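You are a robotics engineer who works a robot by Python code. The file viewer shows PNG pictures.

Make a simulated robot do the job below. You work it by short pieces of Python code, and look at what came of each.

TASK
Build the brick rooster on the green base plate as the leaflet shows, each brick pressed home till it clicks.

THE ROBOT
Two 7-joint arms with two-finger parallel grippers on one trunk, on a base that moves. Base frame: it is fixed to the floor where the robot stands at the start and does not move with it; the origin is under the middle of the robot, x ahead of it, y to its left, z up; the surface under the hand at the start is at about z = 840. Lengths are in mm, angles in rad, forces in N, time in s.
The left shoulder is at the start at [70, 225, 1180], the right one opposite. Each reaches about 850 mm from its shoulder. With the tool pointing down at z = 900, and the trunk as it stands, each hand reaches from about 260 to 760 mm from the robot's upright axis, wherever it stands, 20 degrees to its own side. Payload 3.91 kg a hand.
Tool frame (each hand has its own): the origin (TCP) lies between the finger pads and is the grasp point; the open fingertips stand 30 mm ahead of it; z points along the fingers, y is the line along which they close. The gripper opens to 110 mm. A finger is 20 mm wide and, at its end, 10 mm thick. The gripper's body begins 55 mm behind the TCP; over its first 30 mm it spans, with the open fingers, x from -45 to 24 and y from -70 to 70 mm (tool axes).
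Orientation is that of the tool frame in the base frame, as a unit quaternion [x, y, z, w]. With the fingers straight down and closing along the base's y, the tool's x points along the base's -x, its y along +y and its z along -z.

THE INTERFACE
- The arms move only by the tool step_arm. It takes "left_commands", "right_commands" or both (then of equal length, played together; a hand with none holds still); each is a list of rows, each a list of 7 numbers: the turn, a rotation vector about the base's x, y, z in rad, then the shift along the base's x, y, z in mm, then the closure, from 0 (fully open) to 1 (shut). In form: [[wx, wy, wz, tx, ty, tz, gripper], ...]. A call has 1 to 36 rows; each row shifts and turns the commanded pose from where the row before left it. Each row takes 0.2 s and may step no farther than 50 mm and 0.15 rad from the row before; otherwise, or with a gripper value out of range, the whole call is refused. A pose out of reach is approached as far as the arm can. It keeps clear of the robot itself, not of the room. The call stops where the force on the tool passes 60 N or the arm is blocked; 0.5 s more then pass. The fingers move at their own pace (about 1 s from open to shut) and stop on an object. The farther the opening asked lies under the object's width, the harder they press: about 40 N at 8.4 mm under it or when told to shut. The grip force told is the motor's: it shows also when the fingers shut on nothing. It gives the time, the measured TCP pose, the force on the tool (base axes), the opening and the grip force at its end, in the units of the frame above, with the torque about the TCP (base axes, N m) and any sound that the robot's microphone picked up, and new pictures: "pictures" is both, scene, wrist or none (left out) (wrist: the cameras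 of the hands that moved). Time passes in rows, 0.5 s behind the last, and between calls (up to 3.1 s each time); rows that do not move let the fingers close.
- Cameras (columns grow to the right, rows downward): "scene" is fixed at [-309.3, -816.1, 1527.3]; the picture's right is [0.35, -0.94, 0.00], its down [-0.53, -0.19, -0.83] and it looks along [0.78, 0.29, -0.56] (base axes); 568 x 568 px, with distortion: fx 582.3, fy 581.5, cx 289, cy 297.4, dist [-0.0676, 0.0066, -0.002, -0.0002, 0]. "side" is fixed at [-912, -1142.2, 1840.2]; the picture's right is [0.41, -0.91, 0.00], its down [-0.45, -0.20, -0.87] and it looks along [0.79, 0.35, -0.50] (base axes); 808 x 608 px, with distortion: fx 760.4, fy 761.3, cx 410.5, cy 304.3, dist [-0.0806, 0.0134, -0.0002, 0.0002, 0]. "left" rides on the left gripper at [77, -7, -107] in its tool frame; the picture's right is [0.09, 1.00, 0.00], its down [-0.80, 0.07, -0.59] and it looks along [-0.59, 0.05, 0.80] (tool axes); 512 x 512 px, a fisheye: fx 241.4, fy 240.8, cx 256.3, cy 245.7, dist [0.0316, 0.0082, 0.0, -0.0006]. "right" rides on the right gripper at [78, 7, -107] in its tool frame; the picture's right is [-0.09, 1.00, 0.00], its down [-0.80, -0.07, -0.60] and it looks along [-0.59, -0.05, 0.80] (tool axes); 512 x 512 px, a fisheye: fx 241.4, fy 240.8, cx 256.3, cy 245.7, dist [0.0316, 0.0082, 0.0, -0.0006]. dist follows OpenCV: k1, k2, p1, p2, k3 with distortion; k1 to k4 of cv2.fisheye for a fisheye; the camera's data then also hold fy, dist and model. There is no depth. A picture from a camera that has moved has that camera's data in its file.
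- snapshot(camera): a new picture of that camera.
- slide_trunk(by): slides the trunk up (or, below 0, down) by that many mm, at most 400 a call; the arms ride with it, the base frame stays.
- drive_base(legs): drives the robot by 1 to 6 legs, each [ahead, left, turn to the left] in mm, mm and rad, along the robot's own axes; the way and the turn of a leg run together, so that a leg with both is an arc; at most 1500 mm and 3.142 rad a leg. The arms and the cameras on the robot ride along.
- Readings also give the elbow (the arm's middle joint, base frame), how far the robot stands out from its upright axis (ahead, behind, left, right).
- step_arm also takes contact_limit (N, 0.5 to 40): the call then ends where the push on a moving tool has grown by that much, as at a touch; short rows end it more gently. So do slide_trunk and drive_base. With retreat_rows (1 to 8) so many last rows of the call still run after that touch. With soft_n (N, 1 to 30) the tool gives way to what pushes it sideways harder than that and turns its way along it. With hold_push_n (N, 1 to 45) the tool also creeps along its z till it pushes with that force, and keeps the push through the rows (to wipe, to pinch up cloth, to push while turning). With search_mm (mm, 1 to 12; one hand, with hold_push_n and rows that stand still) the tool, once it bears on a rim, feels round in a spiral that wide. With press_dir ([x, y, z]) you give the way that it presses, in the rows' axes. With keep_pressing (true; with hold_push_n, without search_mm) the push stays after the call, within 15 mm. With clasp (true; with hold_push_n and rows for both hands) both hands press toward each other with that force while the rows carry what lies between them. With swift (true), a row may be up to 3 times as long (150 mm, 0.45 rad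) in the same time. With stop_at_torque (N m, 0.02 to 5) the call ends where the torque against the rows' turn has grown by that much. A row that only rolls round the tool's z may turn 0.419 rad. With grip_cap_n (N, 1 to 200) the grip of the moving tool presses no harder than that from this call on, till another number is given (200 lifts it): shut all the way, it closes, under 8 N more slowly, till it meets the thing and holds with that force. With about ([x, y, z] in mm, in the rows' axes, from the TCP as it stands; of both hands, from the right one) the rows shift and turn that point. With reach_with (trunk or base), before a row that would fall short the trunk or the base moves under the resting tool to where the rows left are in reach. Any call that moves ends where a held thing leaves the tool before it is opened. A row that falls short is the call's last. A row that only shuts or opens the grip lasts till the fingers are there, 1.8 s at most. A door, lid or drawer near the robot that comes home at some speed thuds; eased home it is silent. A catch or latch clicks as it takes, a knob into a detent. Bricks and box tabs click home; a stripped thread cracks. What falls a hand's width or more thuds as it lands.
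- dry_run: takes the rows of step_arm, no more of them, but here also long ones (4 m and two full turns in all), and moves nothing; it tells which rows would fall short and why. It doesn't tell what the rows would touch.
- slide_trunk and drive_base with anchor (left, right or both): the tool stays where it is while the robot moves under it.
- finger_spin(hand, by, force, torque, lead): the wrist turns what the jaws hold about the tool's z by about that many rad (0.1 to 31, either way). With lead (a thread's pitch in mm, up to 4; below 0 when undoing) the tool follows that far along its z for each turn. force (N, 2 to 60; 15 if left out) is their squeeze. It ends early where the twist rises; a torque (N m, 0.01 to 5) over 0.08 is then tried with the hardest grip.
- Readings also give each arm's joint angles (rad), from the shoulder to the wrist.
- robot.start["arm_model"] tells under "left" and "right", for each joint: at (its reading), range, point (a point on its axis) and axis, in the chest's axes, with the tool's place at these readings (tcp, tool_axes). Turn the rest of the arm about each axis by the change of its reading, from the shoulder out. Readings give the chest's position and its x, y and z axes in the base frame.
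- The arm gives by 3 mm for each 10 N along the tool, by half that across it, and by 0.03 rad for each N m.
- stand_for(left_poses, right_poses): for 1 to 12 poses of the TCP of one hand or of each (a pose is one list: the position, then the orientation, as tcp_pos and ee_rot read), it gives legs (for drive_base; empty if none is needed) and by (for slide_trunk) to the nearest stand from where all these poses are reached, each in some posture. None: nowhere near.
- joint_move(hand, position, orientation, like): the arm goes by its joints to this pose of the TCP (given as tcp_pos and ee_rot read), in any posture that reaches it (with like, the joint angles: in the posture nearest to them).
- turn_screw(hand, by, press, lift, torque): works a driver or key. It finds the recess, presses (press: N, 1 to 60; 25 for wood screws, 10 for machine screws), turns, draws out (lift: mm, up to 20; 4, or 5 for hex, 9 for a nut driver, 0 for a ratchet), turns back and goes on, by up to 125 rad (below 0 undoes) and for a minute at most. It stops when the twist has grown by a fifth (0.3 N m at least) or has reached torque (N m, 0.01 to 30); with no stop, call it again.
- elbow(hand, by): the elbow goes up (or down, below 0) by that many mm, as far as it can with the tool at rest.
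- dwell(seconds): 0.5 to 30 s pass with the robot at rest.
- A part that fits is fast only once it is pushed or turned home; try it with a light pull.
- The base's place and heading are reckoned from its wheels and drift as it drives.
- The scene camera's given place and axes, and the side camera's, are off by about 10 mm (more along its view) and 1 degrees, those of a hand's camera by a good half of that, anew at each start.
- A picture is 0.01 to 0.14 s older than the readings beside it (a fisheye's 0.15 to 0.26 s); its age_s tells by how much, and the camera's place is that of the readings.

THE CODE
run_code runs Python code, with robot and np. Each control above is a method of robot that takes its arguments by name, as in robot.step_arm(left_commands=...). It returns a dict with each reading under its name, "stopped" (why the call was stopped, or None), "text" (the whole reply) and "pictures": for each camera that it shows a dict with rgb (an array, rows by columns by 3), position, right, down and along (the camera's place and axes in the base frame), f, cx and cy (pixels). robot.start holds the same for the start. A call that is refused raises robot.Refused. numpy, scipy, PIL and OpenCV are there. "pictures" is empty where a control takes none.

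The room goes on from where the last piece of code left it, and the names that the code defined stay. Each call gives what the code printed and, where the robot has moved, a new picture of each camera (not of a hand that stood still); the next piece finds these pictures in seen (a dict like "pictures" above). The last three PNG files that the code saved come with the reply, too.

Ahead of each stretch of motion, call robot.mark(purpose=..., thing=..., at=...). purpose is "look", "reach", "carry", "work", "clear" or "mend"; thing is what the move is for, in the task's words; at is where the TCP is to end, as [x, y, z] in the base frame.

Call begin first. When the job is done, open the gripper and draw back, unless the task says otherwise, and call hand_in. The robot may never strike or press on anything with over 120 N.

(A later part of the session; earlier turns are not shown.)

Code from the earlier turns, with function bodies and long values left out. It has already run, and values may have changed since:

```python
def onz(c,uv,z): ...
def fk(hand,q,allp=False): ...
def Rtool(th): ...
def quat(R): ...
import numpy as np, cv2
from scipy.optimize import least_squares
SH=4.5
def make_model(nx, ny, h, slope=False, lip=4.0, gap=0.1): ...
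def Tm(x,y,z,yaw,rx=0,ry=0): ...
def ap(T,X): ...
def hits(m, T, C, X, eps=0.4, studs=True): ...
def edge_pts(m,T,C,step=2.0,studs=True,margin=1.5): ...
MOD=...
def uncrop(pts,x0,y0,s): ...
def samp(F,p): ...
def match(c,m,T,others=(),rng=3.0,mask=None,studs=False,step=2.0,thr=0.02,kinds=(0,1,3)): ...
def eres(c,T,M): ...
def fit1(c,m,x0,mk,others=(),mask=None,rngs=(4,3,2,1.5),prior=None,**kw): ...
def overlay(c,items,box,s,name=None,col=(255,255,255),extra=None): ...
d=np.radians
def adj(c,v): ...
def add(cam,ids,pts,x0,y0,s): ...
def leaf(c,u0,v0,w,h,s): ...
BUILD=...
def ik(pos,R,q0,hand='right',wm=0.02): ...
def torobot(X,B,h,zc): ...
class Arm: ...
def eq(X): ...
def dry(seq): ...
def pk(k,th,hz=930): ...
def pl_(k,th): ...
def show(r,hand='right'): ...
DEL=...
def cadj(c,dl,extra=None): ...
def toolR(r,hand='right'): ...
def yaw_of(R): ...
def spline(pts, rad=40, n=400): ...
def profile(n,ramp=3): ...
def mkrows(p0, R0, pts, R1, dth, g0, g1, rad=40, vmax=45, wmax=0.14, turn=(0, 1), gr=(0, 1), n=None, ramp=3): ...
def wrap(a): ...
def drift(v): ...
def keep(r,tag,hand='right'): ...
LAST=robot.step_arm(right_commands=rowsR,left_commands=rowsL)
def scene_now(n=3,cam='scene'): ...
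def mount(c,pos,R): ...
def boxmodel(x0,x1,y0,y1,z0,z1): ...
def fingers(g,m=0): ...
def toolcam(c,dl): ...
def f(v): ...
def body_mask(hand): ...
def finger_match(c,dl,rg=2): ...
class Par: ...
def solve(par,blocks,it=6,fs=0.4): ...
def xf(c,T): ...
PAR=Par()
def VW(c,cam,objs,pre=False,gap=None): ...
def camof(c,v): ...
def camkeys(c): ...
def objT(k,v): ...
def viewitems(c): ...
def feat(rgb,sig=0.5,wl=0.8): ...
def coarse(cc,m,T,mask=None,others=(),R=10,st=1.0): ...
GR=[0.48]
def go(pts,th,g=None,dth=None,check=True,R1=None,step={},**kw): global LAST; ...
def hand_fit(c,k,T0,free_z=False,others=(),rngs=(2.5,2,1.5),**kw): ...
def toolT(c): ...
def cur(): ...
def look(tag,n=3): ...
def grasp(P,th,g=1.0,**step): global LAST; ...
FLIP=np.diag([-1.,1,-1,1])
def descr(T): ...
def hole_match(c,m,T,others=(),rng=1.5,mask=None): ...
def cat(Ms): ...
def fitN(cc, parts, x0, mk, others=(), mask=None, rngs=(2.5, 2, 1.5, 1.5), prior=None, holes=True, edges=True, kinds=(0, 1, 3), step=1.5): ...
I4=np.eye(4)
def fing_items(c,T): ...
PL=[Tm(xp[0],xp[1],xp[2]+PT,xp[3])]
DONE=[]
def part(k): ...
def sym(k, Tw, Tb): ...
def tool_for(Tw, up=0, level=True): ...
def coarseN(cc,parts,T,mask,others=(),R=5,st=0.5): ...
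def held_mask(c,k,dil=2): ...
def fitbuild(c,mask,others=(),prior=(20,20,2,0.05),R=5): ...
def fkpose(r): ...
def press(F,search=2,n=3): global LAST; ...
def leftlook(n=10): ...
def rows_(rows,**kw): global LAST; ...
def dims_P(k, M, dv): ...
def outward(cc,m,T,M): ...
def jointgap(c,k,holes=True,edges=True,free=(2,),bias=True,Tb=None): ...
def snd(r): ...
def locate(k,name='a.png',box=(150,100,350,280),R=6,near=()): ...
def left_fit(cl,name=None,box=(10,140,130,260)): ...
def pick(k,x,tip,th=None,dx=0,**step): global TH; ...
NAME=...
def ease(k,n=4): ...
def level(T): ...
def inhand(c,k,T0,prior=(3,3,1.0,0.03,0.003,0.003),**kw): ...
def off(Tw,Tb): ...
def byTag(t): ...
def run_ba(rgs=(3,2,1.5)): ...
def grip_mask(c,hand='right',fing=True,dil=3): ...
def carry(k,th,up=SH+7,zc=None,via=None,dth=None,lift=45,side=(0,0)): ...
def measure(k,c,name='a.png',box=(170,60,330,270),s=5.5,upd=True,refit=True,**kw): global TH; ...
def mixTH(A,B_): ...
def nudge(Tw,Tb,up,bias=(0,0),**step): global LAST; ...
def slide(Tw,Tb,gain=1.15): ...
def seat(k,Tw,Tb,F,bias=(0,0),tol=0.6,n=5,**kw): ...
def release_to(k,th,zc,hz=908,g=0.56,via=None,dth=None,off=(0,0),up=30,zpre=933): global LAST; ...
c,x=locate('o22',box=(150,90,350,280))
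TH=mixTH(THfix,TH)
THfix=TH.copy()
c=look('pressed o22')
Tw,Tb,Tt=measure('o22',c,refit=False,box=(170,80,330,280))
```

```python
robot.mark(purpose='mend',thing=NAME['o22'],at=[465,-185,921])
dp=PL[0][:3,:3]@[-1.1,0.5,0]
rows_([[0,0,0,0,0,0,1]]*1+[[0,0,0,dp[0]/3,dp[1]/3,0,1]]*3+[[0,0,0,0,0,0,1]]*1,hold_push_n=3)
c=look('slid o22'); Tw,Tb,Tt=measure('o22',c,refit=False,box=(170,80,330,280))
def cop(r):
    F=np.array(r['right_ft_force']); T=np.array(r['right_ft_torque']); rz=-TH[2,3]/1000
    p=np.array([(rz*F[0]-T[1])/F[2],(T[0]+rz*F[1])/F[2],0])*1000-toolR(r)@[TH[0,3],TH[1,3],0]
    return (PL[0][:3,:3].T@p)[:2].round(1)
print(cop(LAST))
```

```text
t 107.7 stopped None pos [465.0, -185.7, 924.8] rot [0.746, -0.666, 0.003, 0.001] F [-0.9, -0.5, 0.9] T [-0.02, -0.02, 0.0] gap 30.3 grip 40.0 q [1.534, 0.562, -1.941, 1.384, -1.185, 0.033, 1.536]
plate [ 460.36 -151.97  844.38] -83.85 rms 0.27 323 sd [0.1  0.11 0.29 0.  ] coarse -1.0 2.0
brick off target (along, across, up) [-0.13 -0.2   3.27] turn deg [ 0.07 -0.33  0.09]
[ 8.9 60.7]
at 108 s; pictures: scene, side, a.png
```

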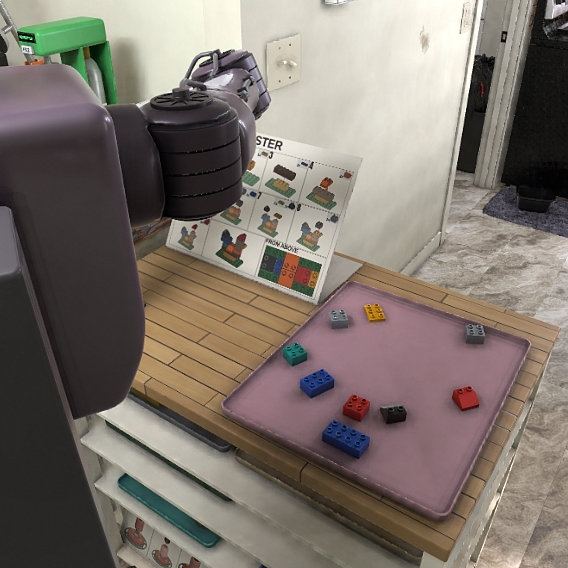

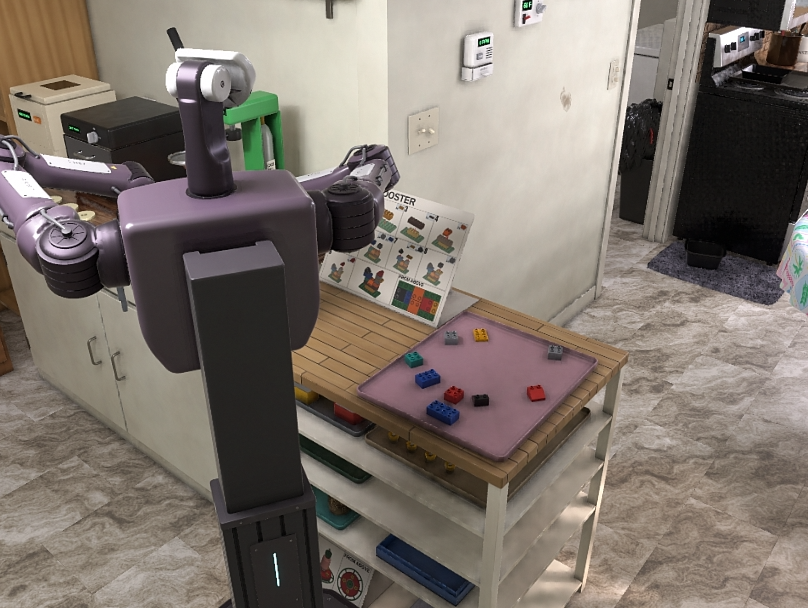

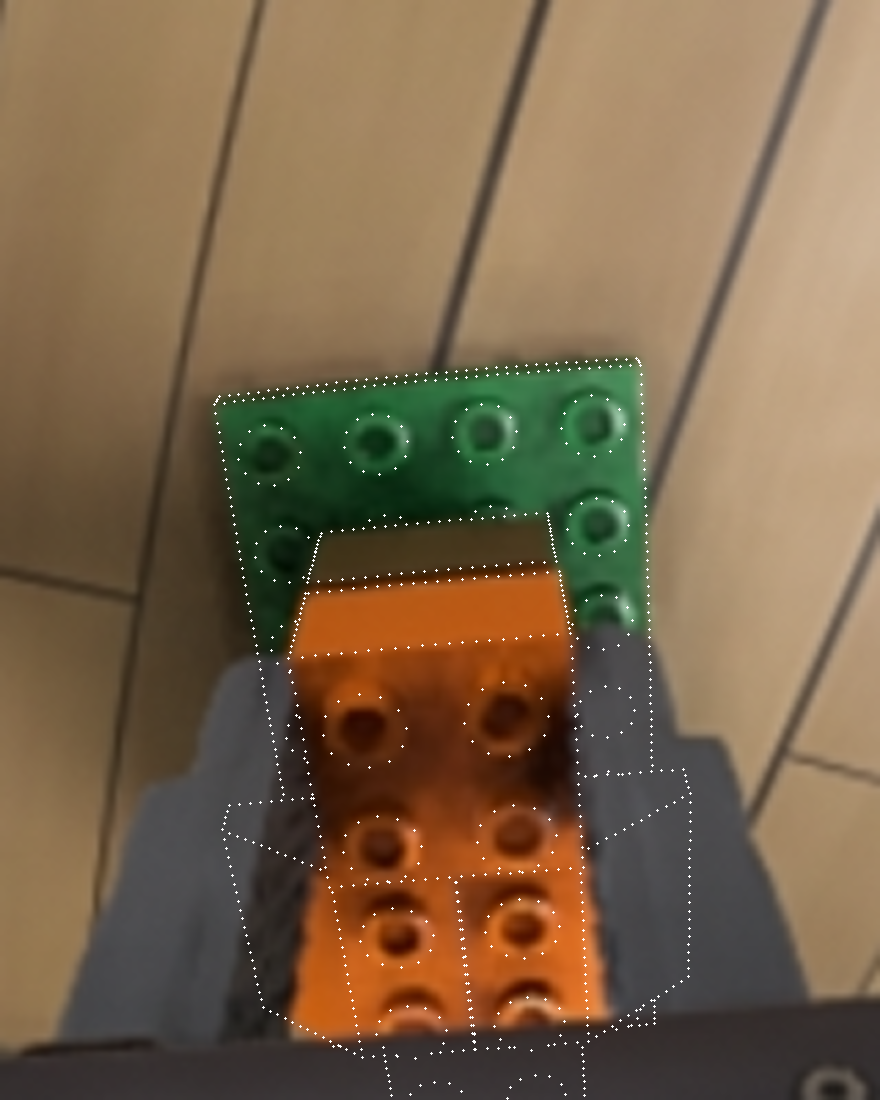

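```python
robot.mark(purpose='work',thing=NAME['o22'],at=[465,-185,921])
press(20,search=0,n=5); print(cop(LAST)); c=look('pressed o22'); Tw,Tb,Tt=measure('o22',c,refit=False,box=(170,80,330,280))
```

```text
t 108.9 stopped None pos [464.7, -186.2, 921.8] rot [0.746, -0.666, 0.001, 0.0] F [0.2, -4.1, 20.3] T [0.02, 0.2, 0.06] gap 30.3 grip 39.7 q [1.522, 0.555, -1.939, 1.361, -1.175, 0.037, 1.522]
   >> right_mean force: [0.08, -2.66, 13.09]
   >> heard: click
[-8.2 -9.2]
plate [ 461.34 -152.27  846.02] -83.96 rms 0.28 315 sd [0.12 0.11 0.31 0.  ] coarse 1.5 0.0
brick off target (along, across, up) [-0.68 -0.04 -0.71] turn deg [ 0.14 -0.08  0.18]
at 109 s; pictures: scene, right, side, a.png
```

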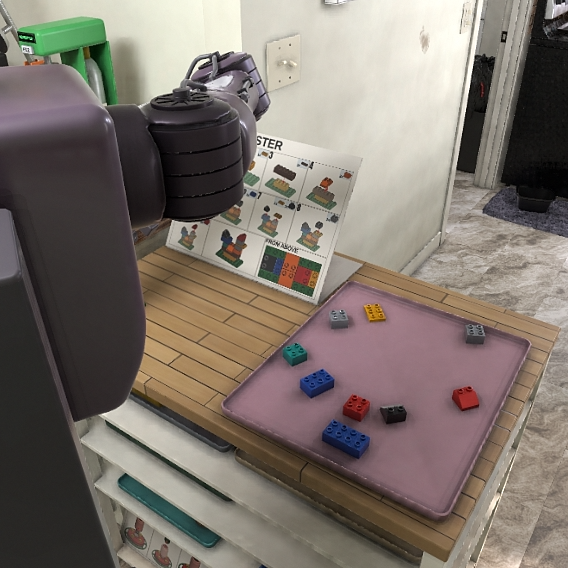

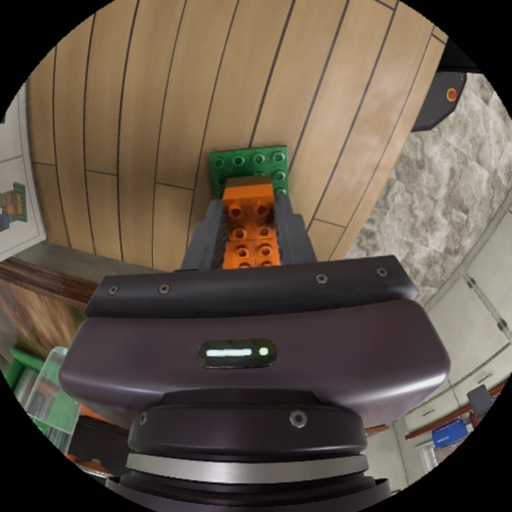

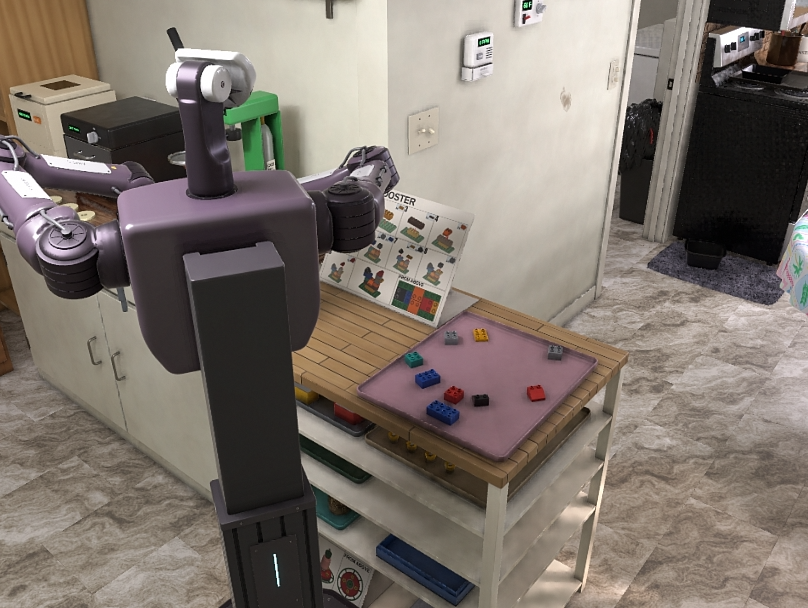

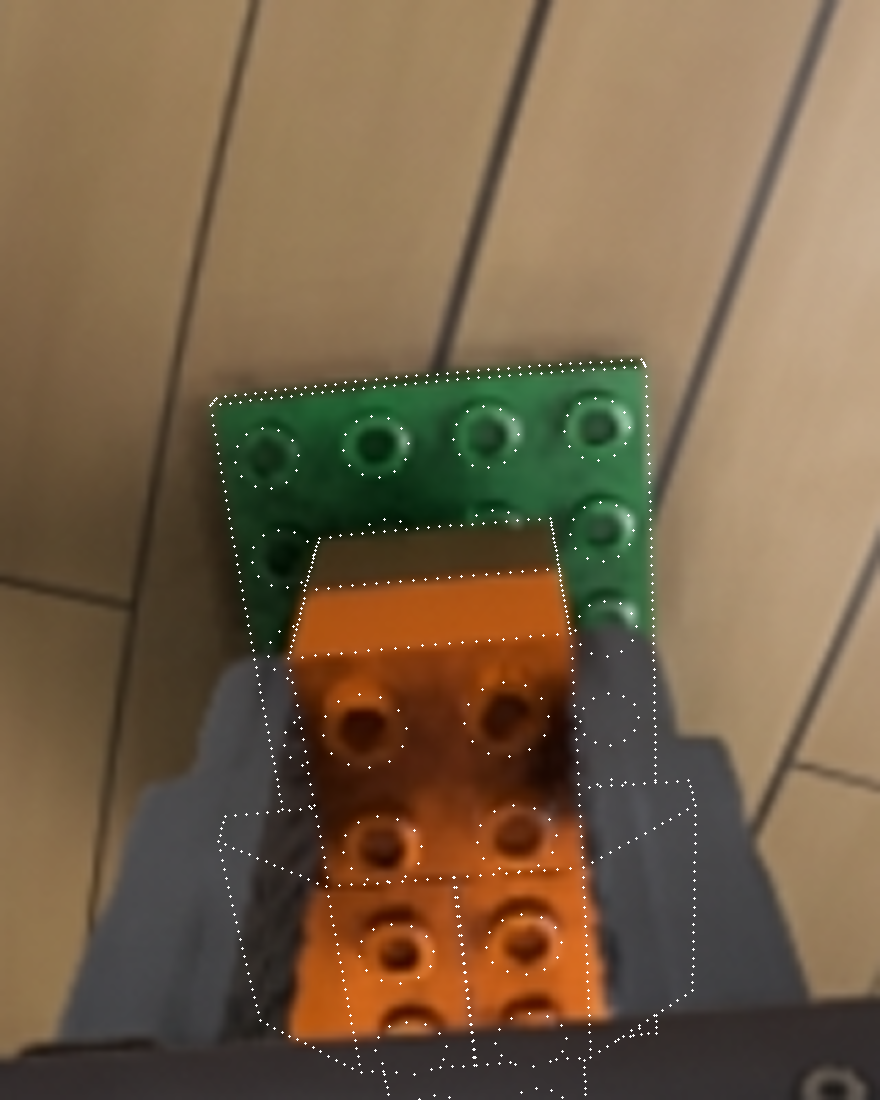

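```python
DONE.append('o22')
ease('o22',3)
v=PAR.v['teal']; print(v,np.degrees(v[2]))
robot.mark(purpose='reach',thing=NAME['teal'],at=[float(v[0]),float(v[1]),882])
release_to('teal',v[2]+np.pi/2,966,g=0.59)
c,x=locate('teal',box=(150,90,350,280))
cl,_=leftlook(6); left_fit(cl,'b.png');
```

```text
t 109.8 stopped None pos [464.2, -186.0, 922.0] rot [0.745, -0.667, 0.002, 0.0] F [-0.7, 0.3, -0.1] T [0.04, 0.03, -0.05] gap 30.3 grip 40.5 q [1.525, 0.562, -1.936, 1.382, -1.18, 0.026, 1.534]
   >> right_mean force: [0.12, -1.38, 5.94]
[ 446.599 -551.379   -0.659] -37.751419379963174
14 rows; err [-0.5  1.   0.6]
t 114.1 stopped None pos [446.1, -550.4, 908.6] rot [-0.441, 0.898, 0.002, 0.0] F [0.3, 0.5, -0.4] T [-0.01, 0.02, 0.0] gap 45.1 grip 0.1 q [1.445, 1.798, -2.005, 2.11, -1.063, -0.248, 1.71]
teal [ 447.26 -550.31  842.1 ] -37.51 rms 0.2 182 sd [0.15 0.15 0.44 0.  ] vs expected [ 0.7  1.1 -2.9] tool [ 446.  -550.3  908.2]
left view: plate [ 465.6 -156.5] -83.45 0.32 821
at 114 s; pictures: scene, right, side, a.png, b.png
```

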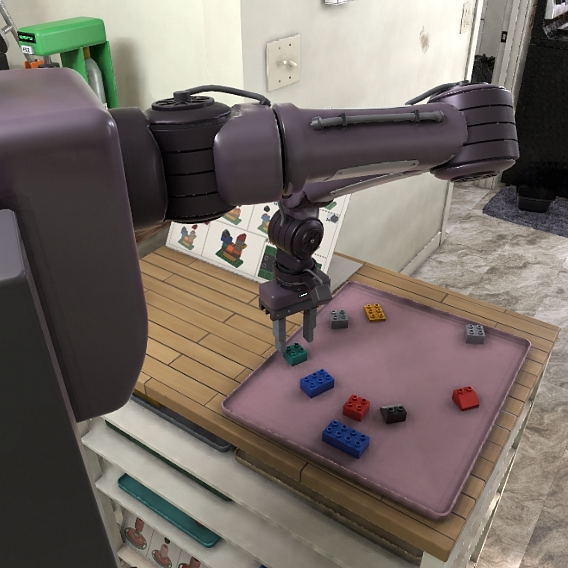

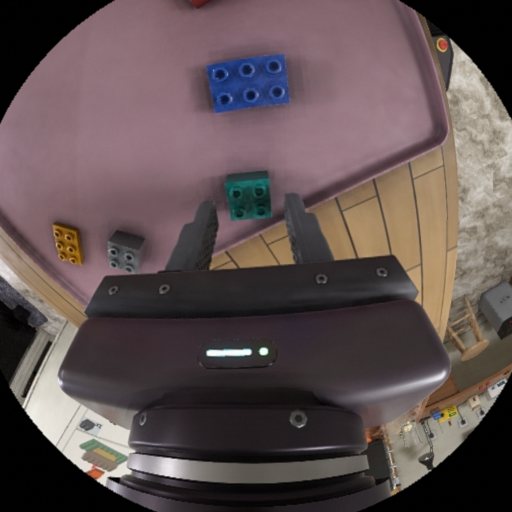

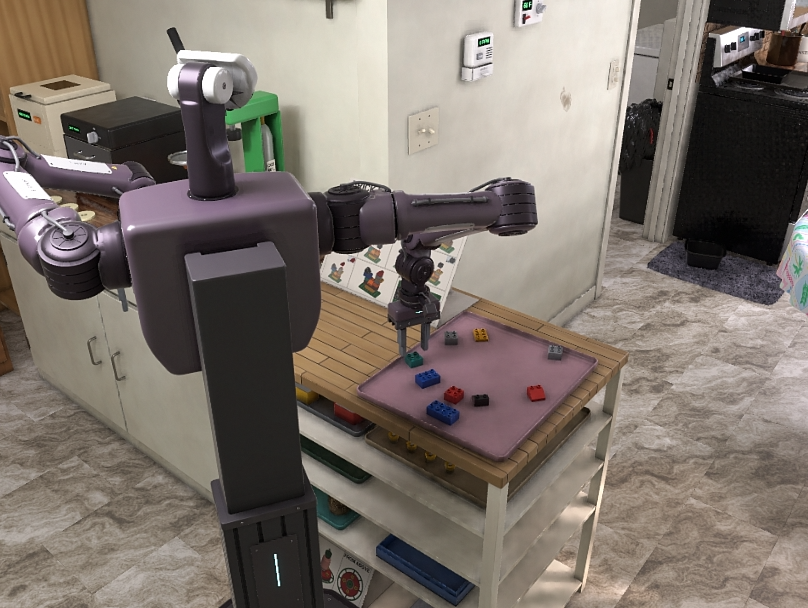

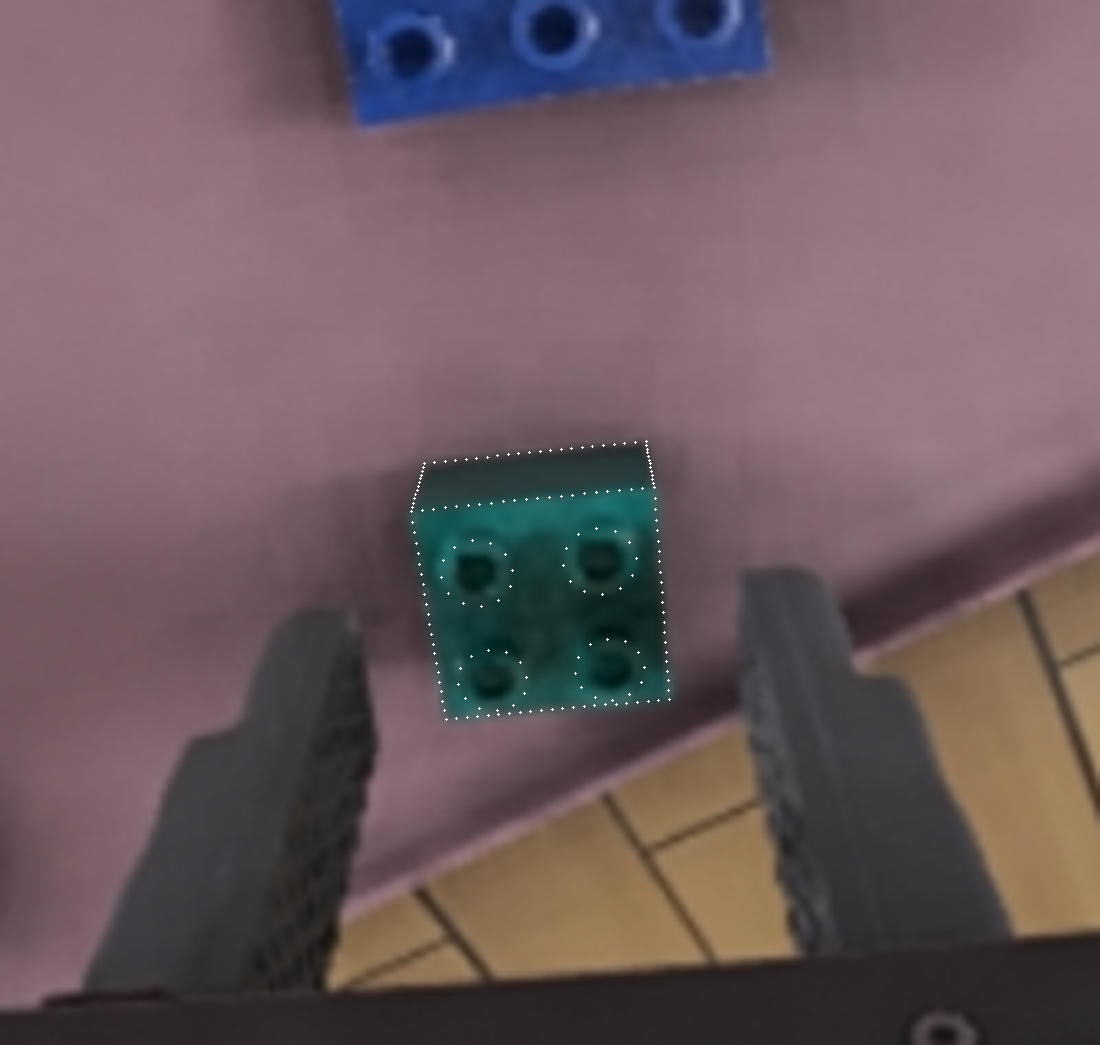

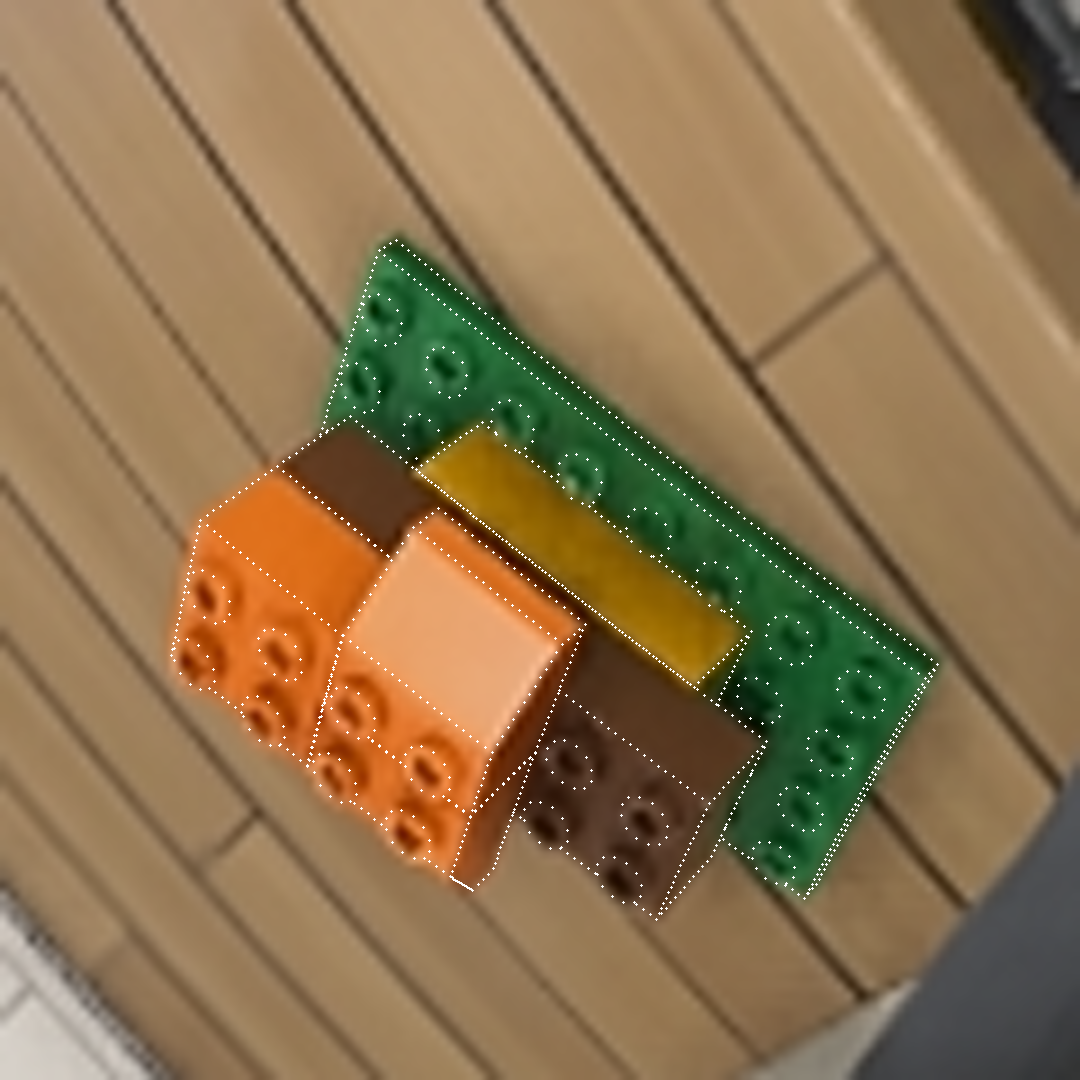

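```python
rim=onz(cadj(c,DEL['right']),uncrop([(500,845),(700,730),(900,635),(1050,560)],150,90,5.5),x[2]+11)
Tg=np.eye(4); Tg[:3,:3]=Rtool(x[3]+np.pi/2); Tg[:3,3]=x[:3]; rl=ap(np.linalg.inv(Tg),rim); print(rl.round(1))
clear=-10-np.interp(33,rl[:,1],rl[:,0]); print('room behind the finger',clear)
assert clear>3
c=pick('teal',x,10,th=x[3]+np.pi/2); THfix=TH.copy()
c=carry('teal',d(96.2),up=SH+7,side=(-6,0),zc=970,lift=35)
Tw,Tb,Tt=measure('teal',c,box=(170,40,330,260),s=5)
```

```text
[[-44.4 -12.1 -11. ]
 [-26.4  20.5 -11. ]
 [-12.8  50.7 -11. ]
 [ -2.   73.1 -11. ]]
room behind the finger 10.756198457041975
t 116.2 stopped None pos [448.4, -550.7, 881.4] rot [-0.441, 0.898, -0.002, 0.002] F [0.4, 0.0, -0.6] T [0.02, 0.01, 0.01] gap 30.3 grip 40.1 q [1.396, 1.731, -2.059, 2.051, -0.951, -0.267, 1.698]
expected pos [ 1.98  1.47 40.27]  turn(deg; about tool-forward, tool-y, up) [0.2  0.04 0.2 ]
held pos [ 1.4  -0.14 38.85]  turn(deg; about tool-forward, tool-y, up) [ 0.01 -0.03 -0.54] 0.24 172
15 rows; err [-1.3 -0.4 -0.2] yaw err 0.07
t 120.4 stopped None pos [455.8, -113.5, 934.6] rot [0.747, -0.665, 0.0, 0.002] F [0.6, -0.2, 0.6] T [0.0, -0.02, -0.02] gap 30.3 grip 40.0 q [1.527, 0.314, -1.943, 1.089, -1.206, 0.136, 1.506]
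held pos [ 1.7  -0.08 38.58]  turn(deg; about tool-forward, tool-y, up) [-0.02  0.04 -0.43] 0.21 167
plate [ 461.64 -152.1   846.16] -83.95 rms 0.29 632 sd [0.04 0.03 0.13 0.  ] coarse 0.5 0.5
brick off target (along, across, up) [-5.36 -1.07 11.45] turn deg [-0.11 -0.11  0.2 ]
at 120 s; pictures: scene, right, side, a.png
```

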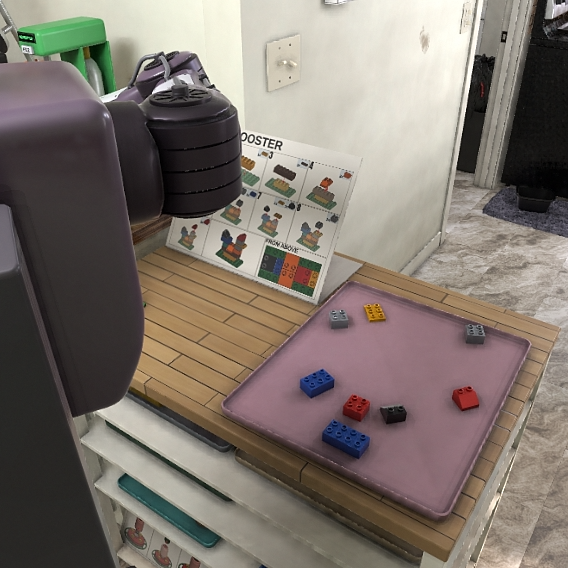

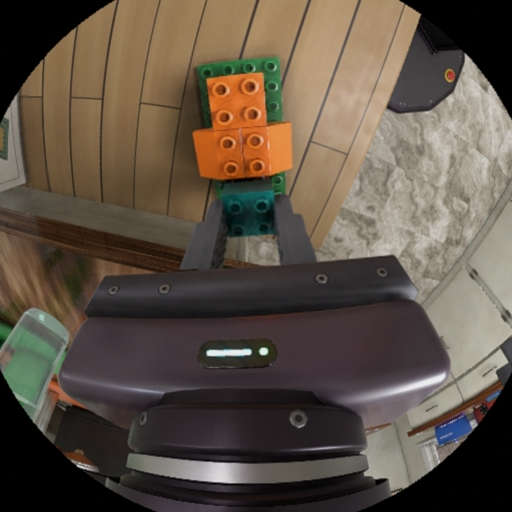

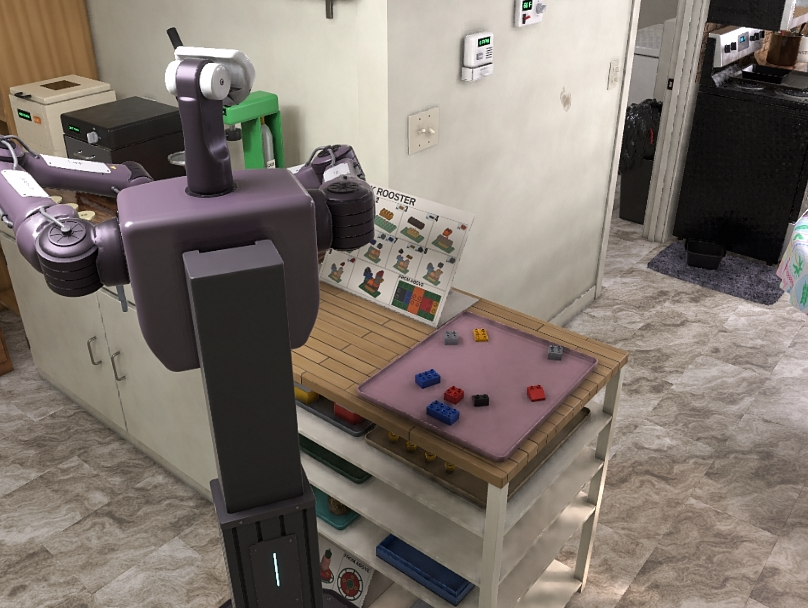

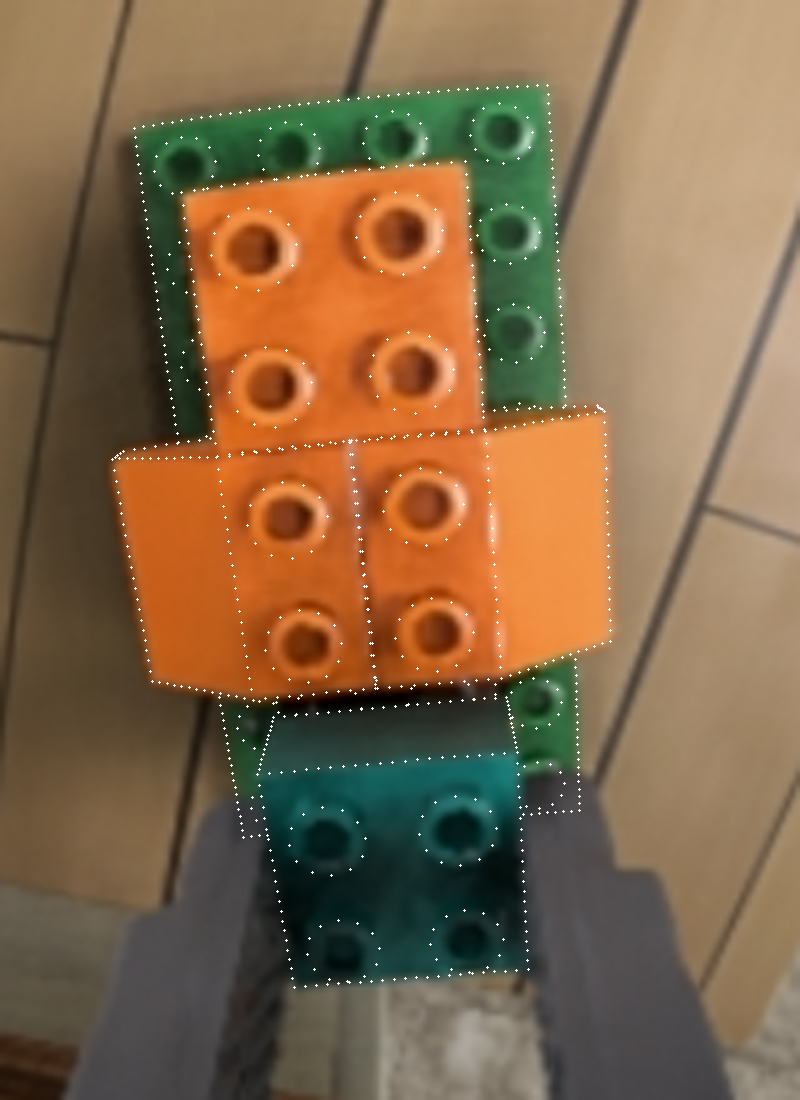

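```python
def seat(k,Tw,Tb,F,bias=(0,0),tol=0.55,n=5,up=3.5,**kw):
    p=cur()[0]+Tw[:3,3]-Tb[:3,3]
    robot.mark(purpose='work',thing=NAME[k],at=[float(a) for a in p])
    nudge(Tw,Tb,up,bias)
    c=look('low '+k); Tw,Tb,Tt=measure(k,c,refit=False,**kw); E=off(Tw,Tb)
    if tol<np.hypot(E[0],E[1])<2.5:
        dp=(Tw[:3,3]-Tb[:3,3])*1.1; print('slide',dp[:2].round(2))
        rows_([[0,0,0,dp[0]/2,dp[1]/2,0,GR[0]]]*2+[[0,0,0,0,0,0,GR[0]]]*2,hold_push_n=2.5)
        c=look('slid '+k); Tw,Tb,Tt=measure(k,c,refit=False,**kw); E=off(Tw,Tb)
    if np.hypot(E[0],E[1])<=tol:
        press(F,search=0,n=n); print('centre of pressure',cop(LAST)); c=look('pressed '+k); Tw,Tb,Tt=measure(k,c,refit=False,**kw)
    return Tw,Tb,Tt
TH=mixTH(THfix,TH); TH[:3,3]+=[0.45,0,-0.65]; THfix=TH.copy(); Tb=Tt@TH
Tw,Tb,Tt=seat('teal',Tw,Tb,20,bias=(0.6,0),box=(170,40,330,260),s=5)
```

```text
nudge [ 1.64 -5.51 -8.47] [ 0.    0.   -0.14]
t 121.5 stopped None pos [457.4, -120.9, 924.8] rot [0.747, -0.665, 0.0, 0.002] F [-0.1, 0.5, -0.7] T [0.01, -0.03, -0.02] gap 30.3 grip 39.5 q [1.513, 0.333, -1.944, 1.105, -1.19, 0.12, 1.504]
plate [ 460.57 -155.03  844.3 ] -83.95 rms 0.3 560 sd [0.04 0.03 0.14 0.  ] coarse -1.0 -3.0
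brick off target (along, across, up) [-0.28  0.5   4.16] turn deg [-0.17 -0.04  0.07]
slide [-0.51 -0.37]
t 122.5 stopped None pos [456.1, -122.7, 924.1] rot [0.747, -0.665, 0.0, 0.001] F [1.0, 0.3, 2.1] T [0.03, -0.04, 0.03] gap 30.3 grip 40.1 q [1.508, 0.335, -1.944, 1.108, -1.187, 0.117, 1.506]
   >> right_mean force: [0.26, 0.35, 1.86]
plate [ 459.3  -156.24  845.36] -83.78 rms 0.31 562 sd [0.04 0.03 0.13 0.  ] coarse -1.0 -1.5
brick off target (along, across, up) [-0.68 -0.04  1.36] turn deg [-0.24 -0.14 -0.01]
at 123 s; pictures: scene, right, side, a.png
```

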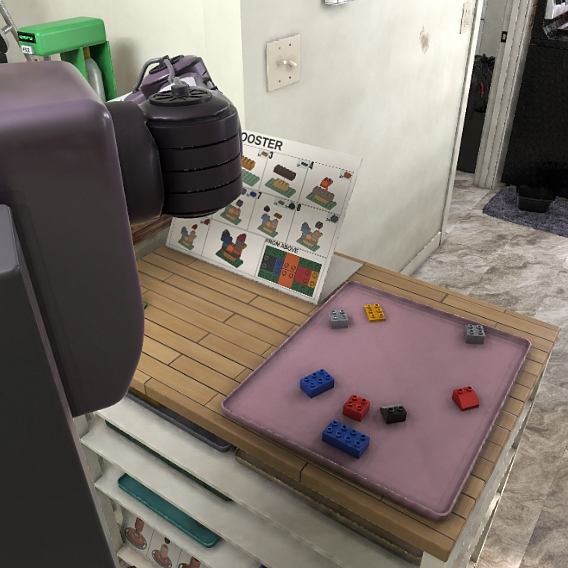

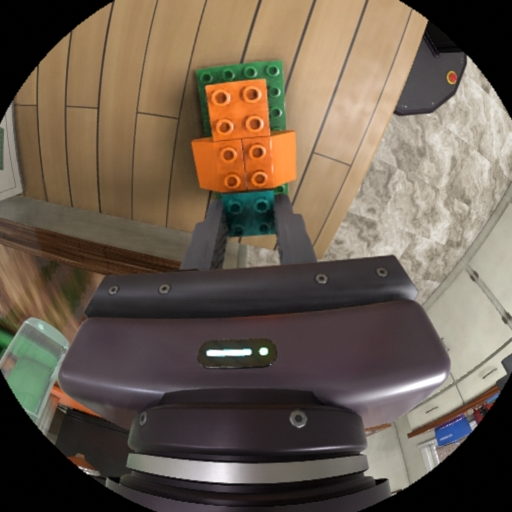

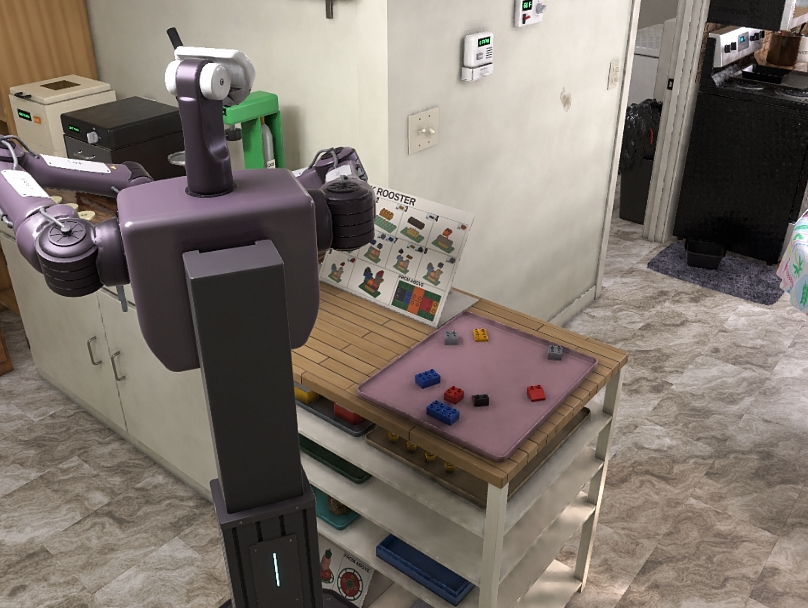

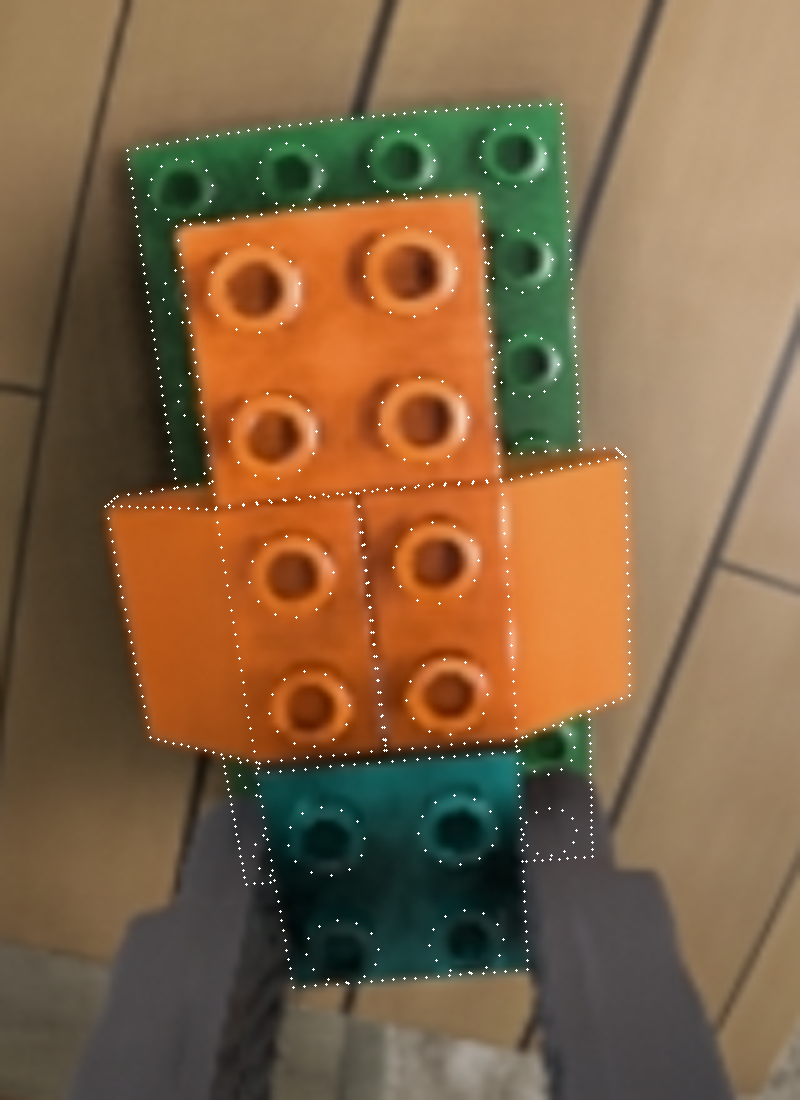

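```python
press(20,search=0,n=5); print(cop(LAST)); c=look('pressed teal'); Tw,Tb,Tt=measure('teal',c,refit=False,box=(170,40,330,260),s=5)
```

```text
t 123.7 stopped None pos [456.8, -121.1, 921.3] rot [0.747, -0.665, 0.001, 0.0] F [-0.5, -4.3, 19.5] T [-0.13, 0.0, 0.02] gap 30.3 grip 39.8 q [1.497, 0.319, -1.948, 1.077, -1.183, 0.122, 1.491]
   >> right_mean force: [-0.3, -2.14, 13.55]
   >> heard: click
[-3.6  1. ]
plate [ 458.52 -155.43  844.92] -83.82 rms 0.31 569 sd [0.04 0.03 0.12 0.  ] coarse -0.5 0.5
brick off target (along, across, up) [-0.67  0.03 -1.79] turn deg [ 0.04 -0.01 -0.01]
at 124 s; pictures: scene, right, side, a.png
```

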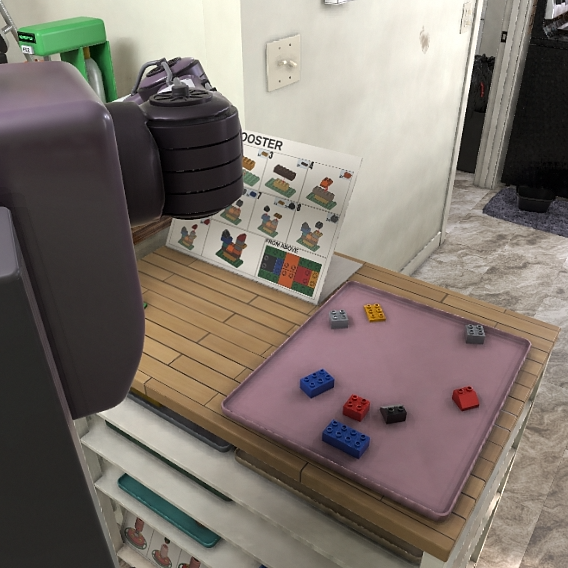

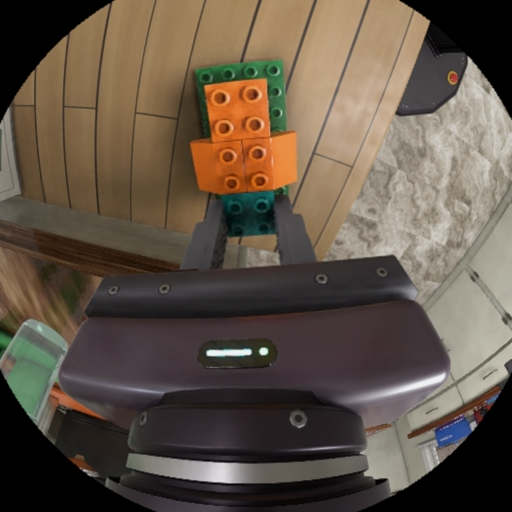

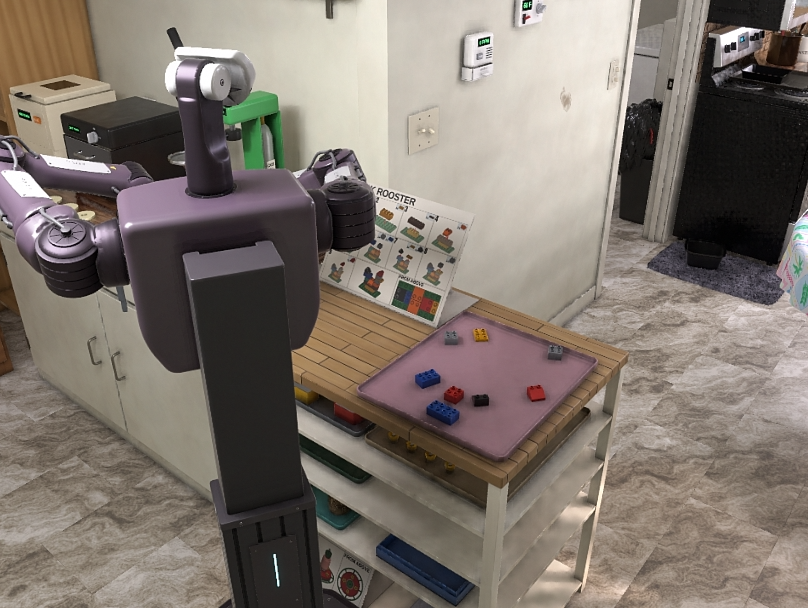

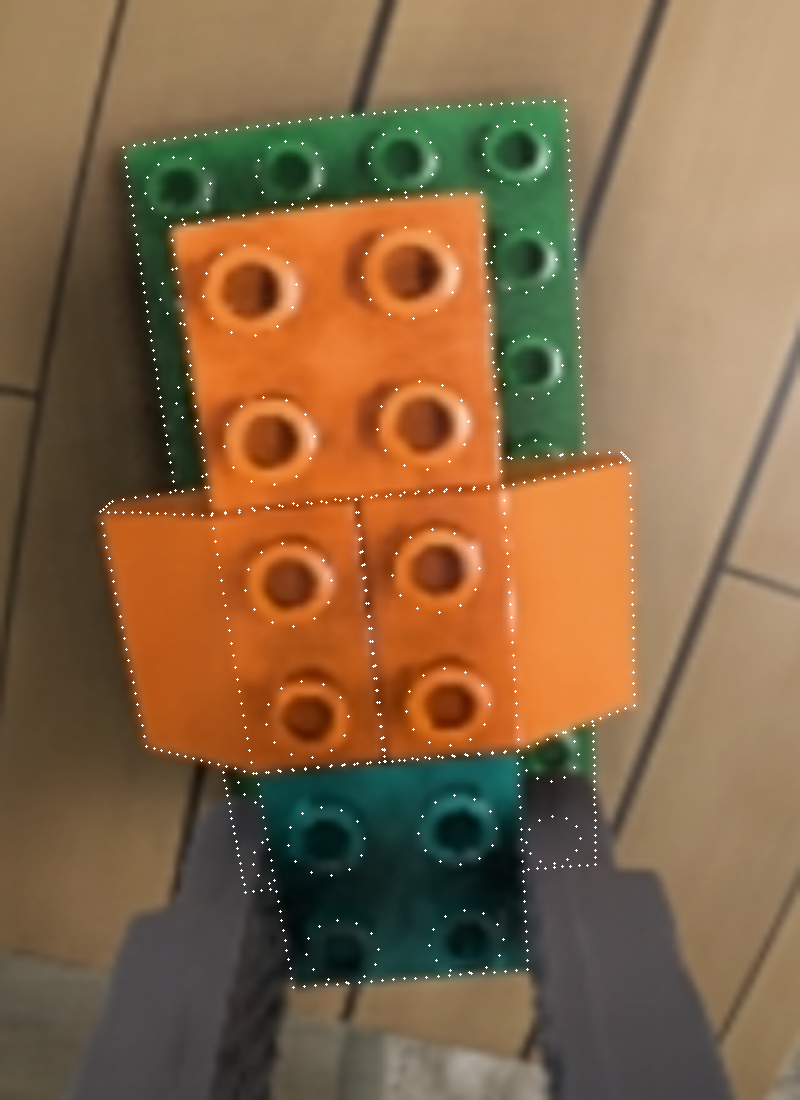

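```python
def fitB(cc,parts,x0,mk,others=(),mask=None,rngs=(2,1.5,1.5),prior=None,sb=0.5,step=1.5):
    # as fitN, with one outward edge bias for each part
    x=np.array(x0,float); x0=x.copy(); nb=len(parts); b=np.zeros(nb)
    for rg in rngs:
        Ms=[]; T=mk(x)
        for i,(m,Tp) in enumerate(parts):
            oth=list(others)+[(m2,T@T2) for j,(m2,T2) in enumerate(parts) if j!=i]
            M=cat([match(cc,m,T@Tp,oth,rg,mask,step=step),hole_match(cc,m,T@Tp,oth,min(rg,2),mask)])
            if M is not None and len(M['P']):
                M['o']=outward(cc,m,T@Tp,M)*M['w']; M['i']=np.full(len(M['P']),i); M['P']=ap(Tp,M['P']); Ms.append(M)
        M=cat(Ms); n=len(x)
        f=lambda v: np.r_[eres(cc,mk(v[:n]),M)+M['o']*v[n:][M['i']],(v[:n]-x0)/np.array(prior),v[n:]/sb*0.5]
        s=least_squares(f,np.r_[x,b],loss='soft_l1',f_scale=0.3); x=s.x[:n]; b=s.x[n:]
    sd=np.sqrt(np.diag(np.linalg.pinv(s.jac.T@s.jac)))[:n]*0.5
    return x,b,sd
def inhandB(c,k,T0):
    T0=level(T0); tc=toolcam(c,DEL['right']); mk=lambda v:T0@Tm(*v)
    x,b,sd=fitB(tc,[(MOD[k],I4)],np.zeros(4),mk,fing_items(c,I4),body_mask('right')>0,prior=(6,6,6,0.06))
    return mk(x),b,sd
ORDER=['y24','brown','osA','osB','o22','teal']
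GUESS={'brown':[3.6,0,31.6],'osA':[6.87,0,38.4],'osB':[-5.8,0,37.4],'o22':[-1.7,0,38.9],'teal':[1.6,0,38.7]}
Dsave=list(DONE); THs=TH.copy(); PLs=PL[0].copy()
for k,g in GUESS.items():
    DONE[:]=ORDER[:ORDER.index(k)]; q={'osA':np.pi,'osB':0}.get(k,0)
    T0=FLIP@Tm(0,0,0,q); T0[:3,3]=g; cp=byTag('pressed '+k); res=[]
    for tag in('held ','over '):
        T_,b,sd=inhandB(byTag(tag+k),k,T0); res.append(T_); print(k,tag,T_[:3,3].round(2),b.round(2),sd.round(2))
    TH=mixTH(*res); Tb=toolT(cp)@TH; Tq=Tb@np.linalg.inv(sym(k,PLs@part(k),Tb))@PLs; PL[0]=Tm(*Tq[:3,3],np.arctan2(Tq[1,0],Tq[0,0]))
    cc,parts,Tp,M=fitbuild(cp,held_mask(cp,k),[(MOD[k],Tb)],R=2)
    x_,b,sd=fitB(cc,parts,np.zeros(4),lambda v:Tp@Tm(*v),[(MOD[k],Tb)],held_mask(cp,k),prior=(20,20,6,0.1)); Tp2=Tp@Tm(*x_)
    for T in(Tp,Tp2): print('    off in tool axes',(toolT(cp)[:3,:3].T@(Tb[:3,3]-(T@part(k))[:3,3])).round(2),'plate z',T[2,3].round(1))
    print('    kinematic z in hand',(byTag('held '+k)['tcp'][2]+toolT(byTag('held '+k))[2,3])/2-845,'plate z by tcp',(cp['tcp'][2]+toolT(cp)[2,3])/2-TH[2,3]-BUILD[k][2])
DONE[:]=Dsave; TH=THs; PL[0]=PLs
```

```text
brown held  [ 3.56  0.05 31.55] [-0.15] [0.14 0.05 0.31 0.  ]
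brown over  [ 3.77  0.06 31.25] [-0.13] [0.12 0.05 0.27 0.  ]
plate [ 459.36 -150.64  843.65] -83.84 rms 0.28 283 sd [0.09 0.06 0.26 0.  ] coarse 0.0 0.0
    off in tool axes [-0.02  0.07 -0.57] plate z 843.7
    off in tool axes [-0.21 -0.02  0.54] plate z 844.8
    kinematic z in hand 30.812524164984325 plate z by tcp 845.1560211546531
osA held  [ 6.45  0.01 38.64] [0.01] [0.35 0.08 0.73 0.01]
osA over  [ 6.89  0.2  37.83] [0.06] [0.47 0.11 0.98 0.01]
plate [ 459.48 -151.04  844.27] -83.48 rms 0.28 491 sd [0.07 0.05 0.16 0.  ] coarse 0.0 0.0
    off in tool axes [-0.04  0.02  0.11] plate z 844.3
    off in tool axes [-0.53  0.03  1.24] plate z 845.4
    kinematic z in hand 37.593446919097914 plate z by tcp 844.2567232944413
osB held  [-6.65 -0.16 38.93] [0.26] [0.74 0.12 1.36 0.01]
osB over  [-6.53 -0.06 38.88] [0.31] [0.61 0.11 1.12 0.01]
plate [ 460.6  -154.43  843.81] -83.52 rms 0.26 672 sd [0.05 0.04 0.14 0.  ] coarse 0.5 0.0
    off in tool axes [-1.43 -0.18  2.36] plate z 843.8
    off in tool axes [-1.68 -0.21  3.12] plate z 844.6
    kinematic z in hand 36.30178714281851 plate z by tcp 842.5897260339993
o22 held  [-2.08 -0.03 39.56] [0.07] [0.45 0.08 0.82 0.  ]
o22 over  [-2.19 -0.06 39.73] [0.27] [0.46 0.09 0.85 0.  ]
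plate [ 461.35 -152.26  846.01] -83.96 rms 0.27 316 sd [0.12 0.11 0.31 0.  ] coarse 0.5 -0.5
    off in tool axes [-1.09 -0.02  1.45] plate z 846.0
    off in tool axes [-1.39 -0.09  2.12] plate z 846.7
    kinematic z in hand 37.551577970886 plate z by tcp 844.157653633171
teal held  [ 1.78 -0.09 38.1 ] [-0.15] [0.43 0.08 0.84 0.  ]
teal over  [ 1.51 -0.1  38.94] [0.09] [0.44 0.09 0.88 0.01]
plate [ 458.52 -155.43  844.9 ] -83.83 rms 0.31 572 sd [0.04 0.03 0.12 0.  ] coarse 0.5 -1.0
    off in tool axes [-1.02 -0.01  2.23] plate z 844.9
    off in tool axes [-1.08 -0.    2.35] plate z 845.0
    kinematic z in hand 36.88637995411091 plate z by tcp 843.526704602358
at 124 s; pictures: none, as the robot has not moved
```

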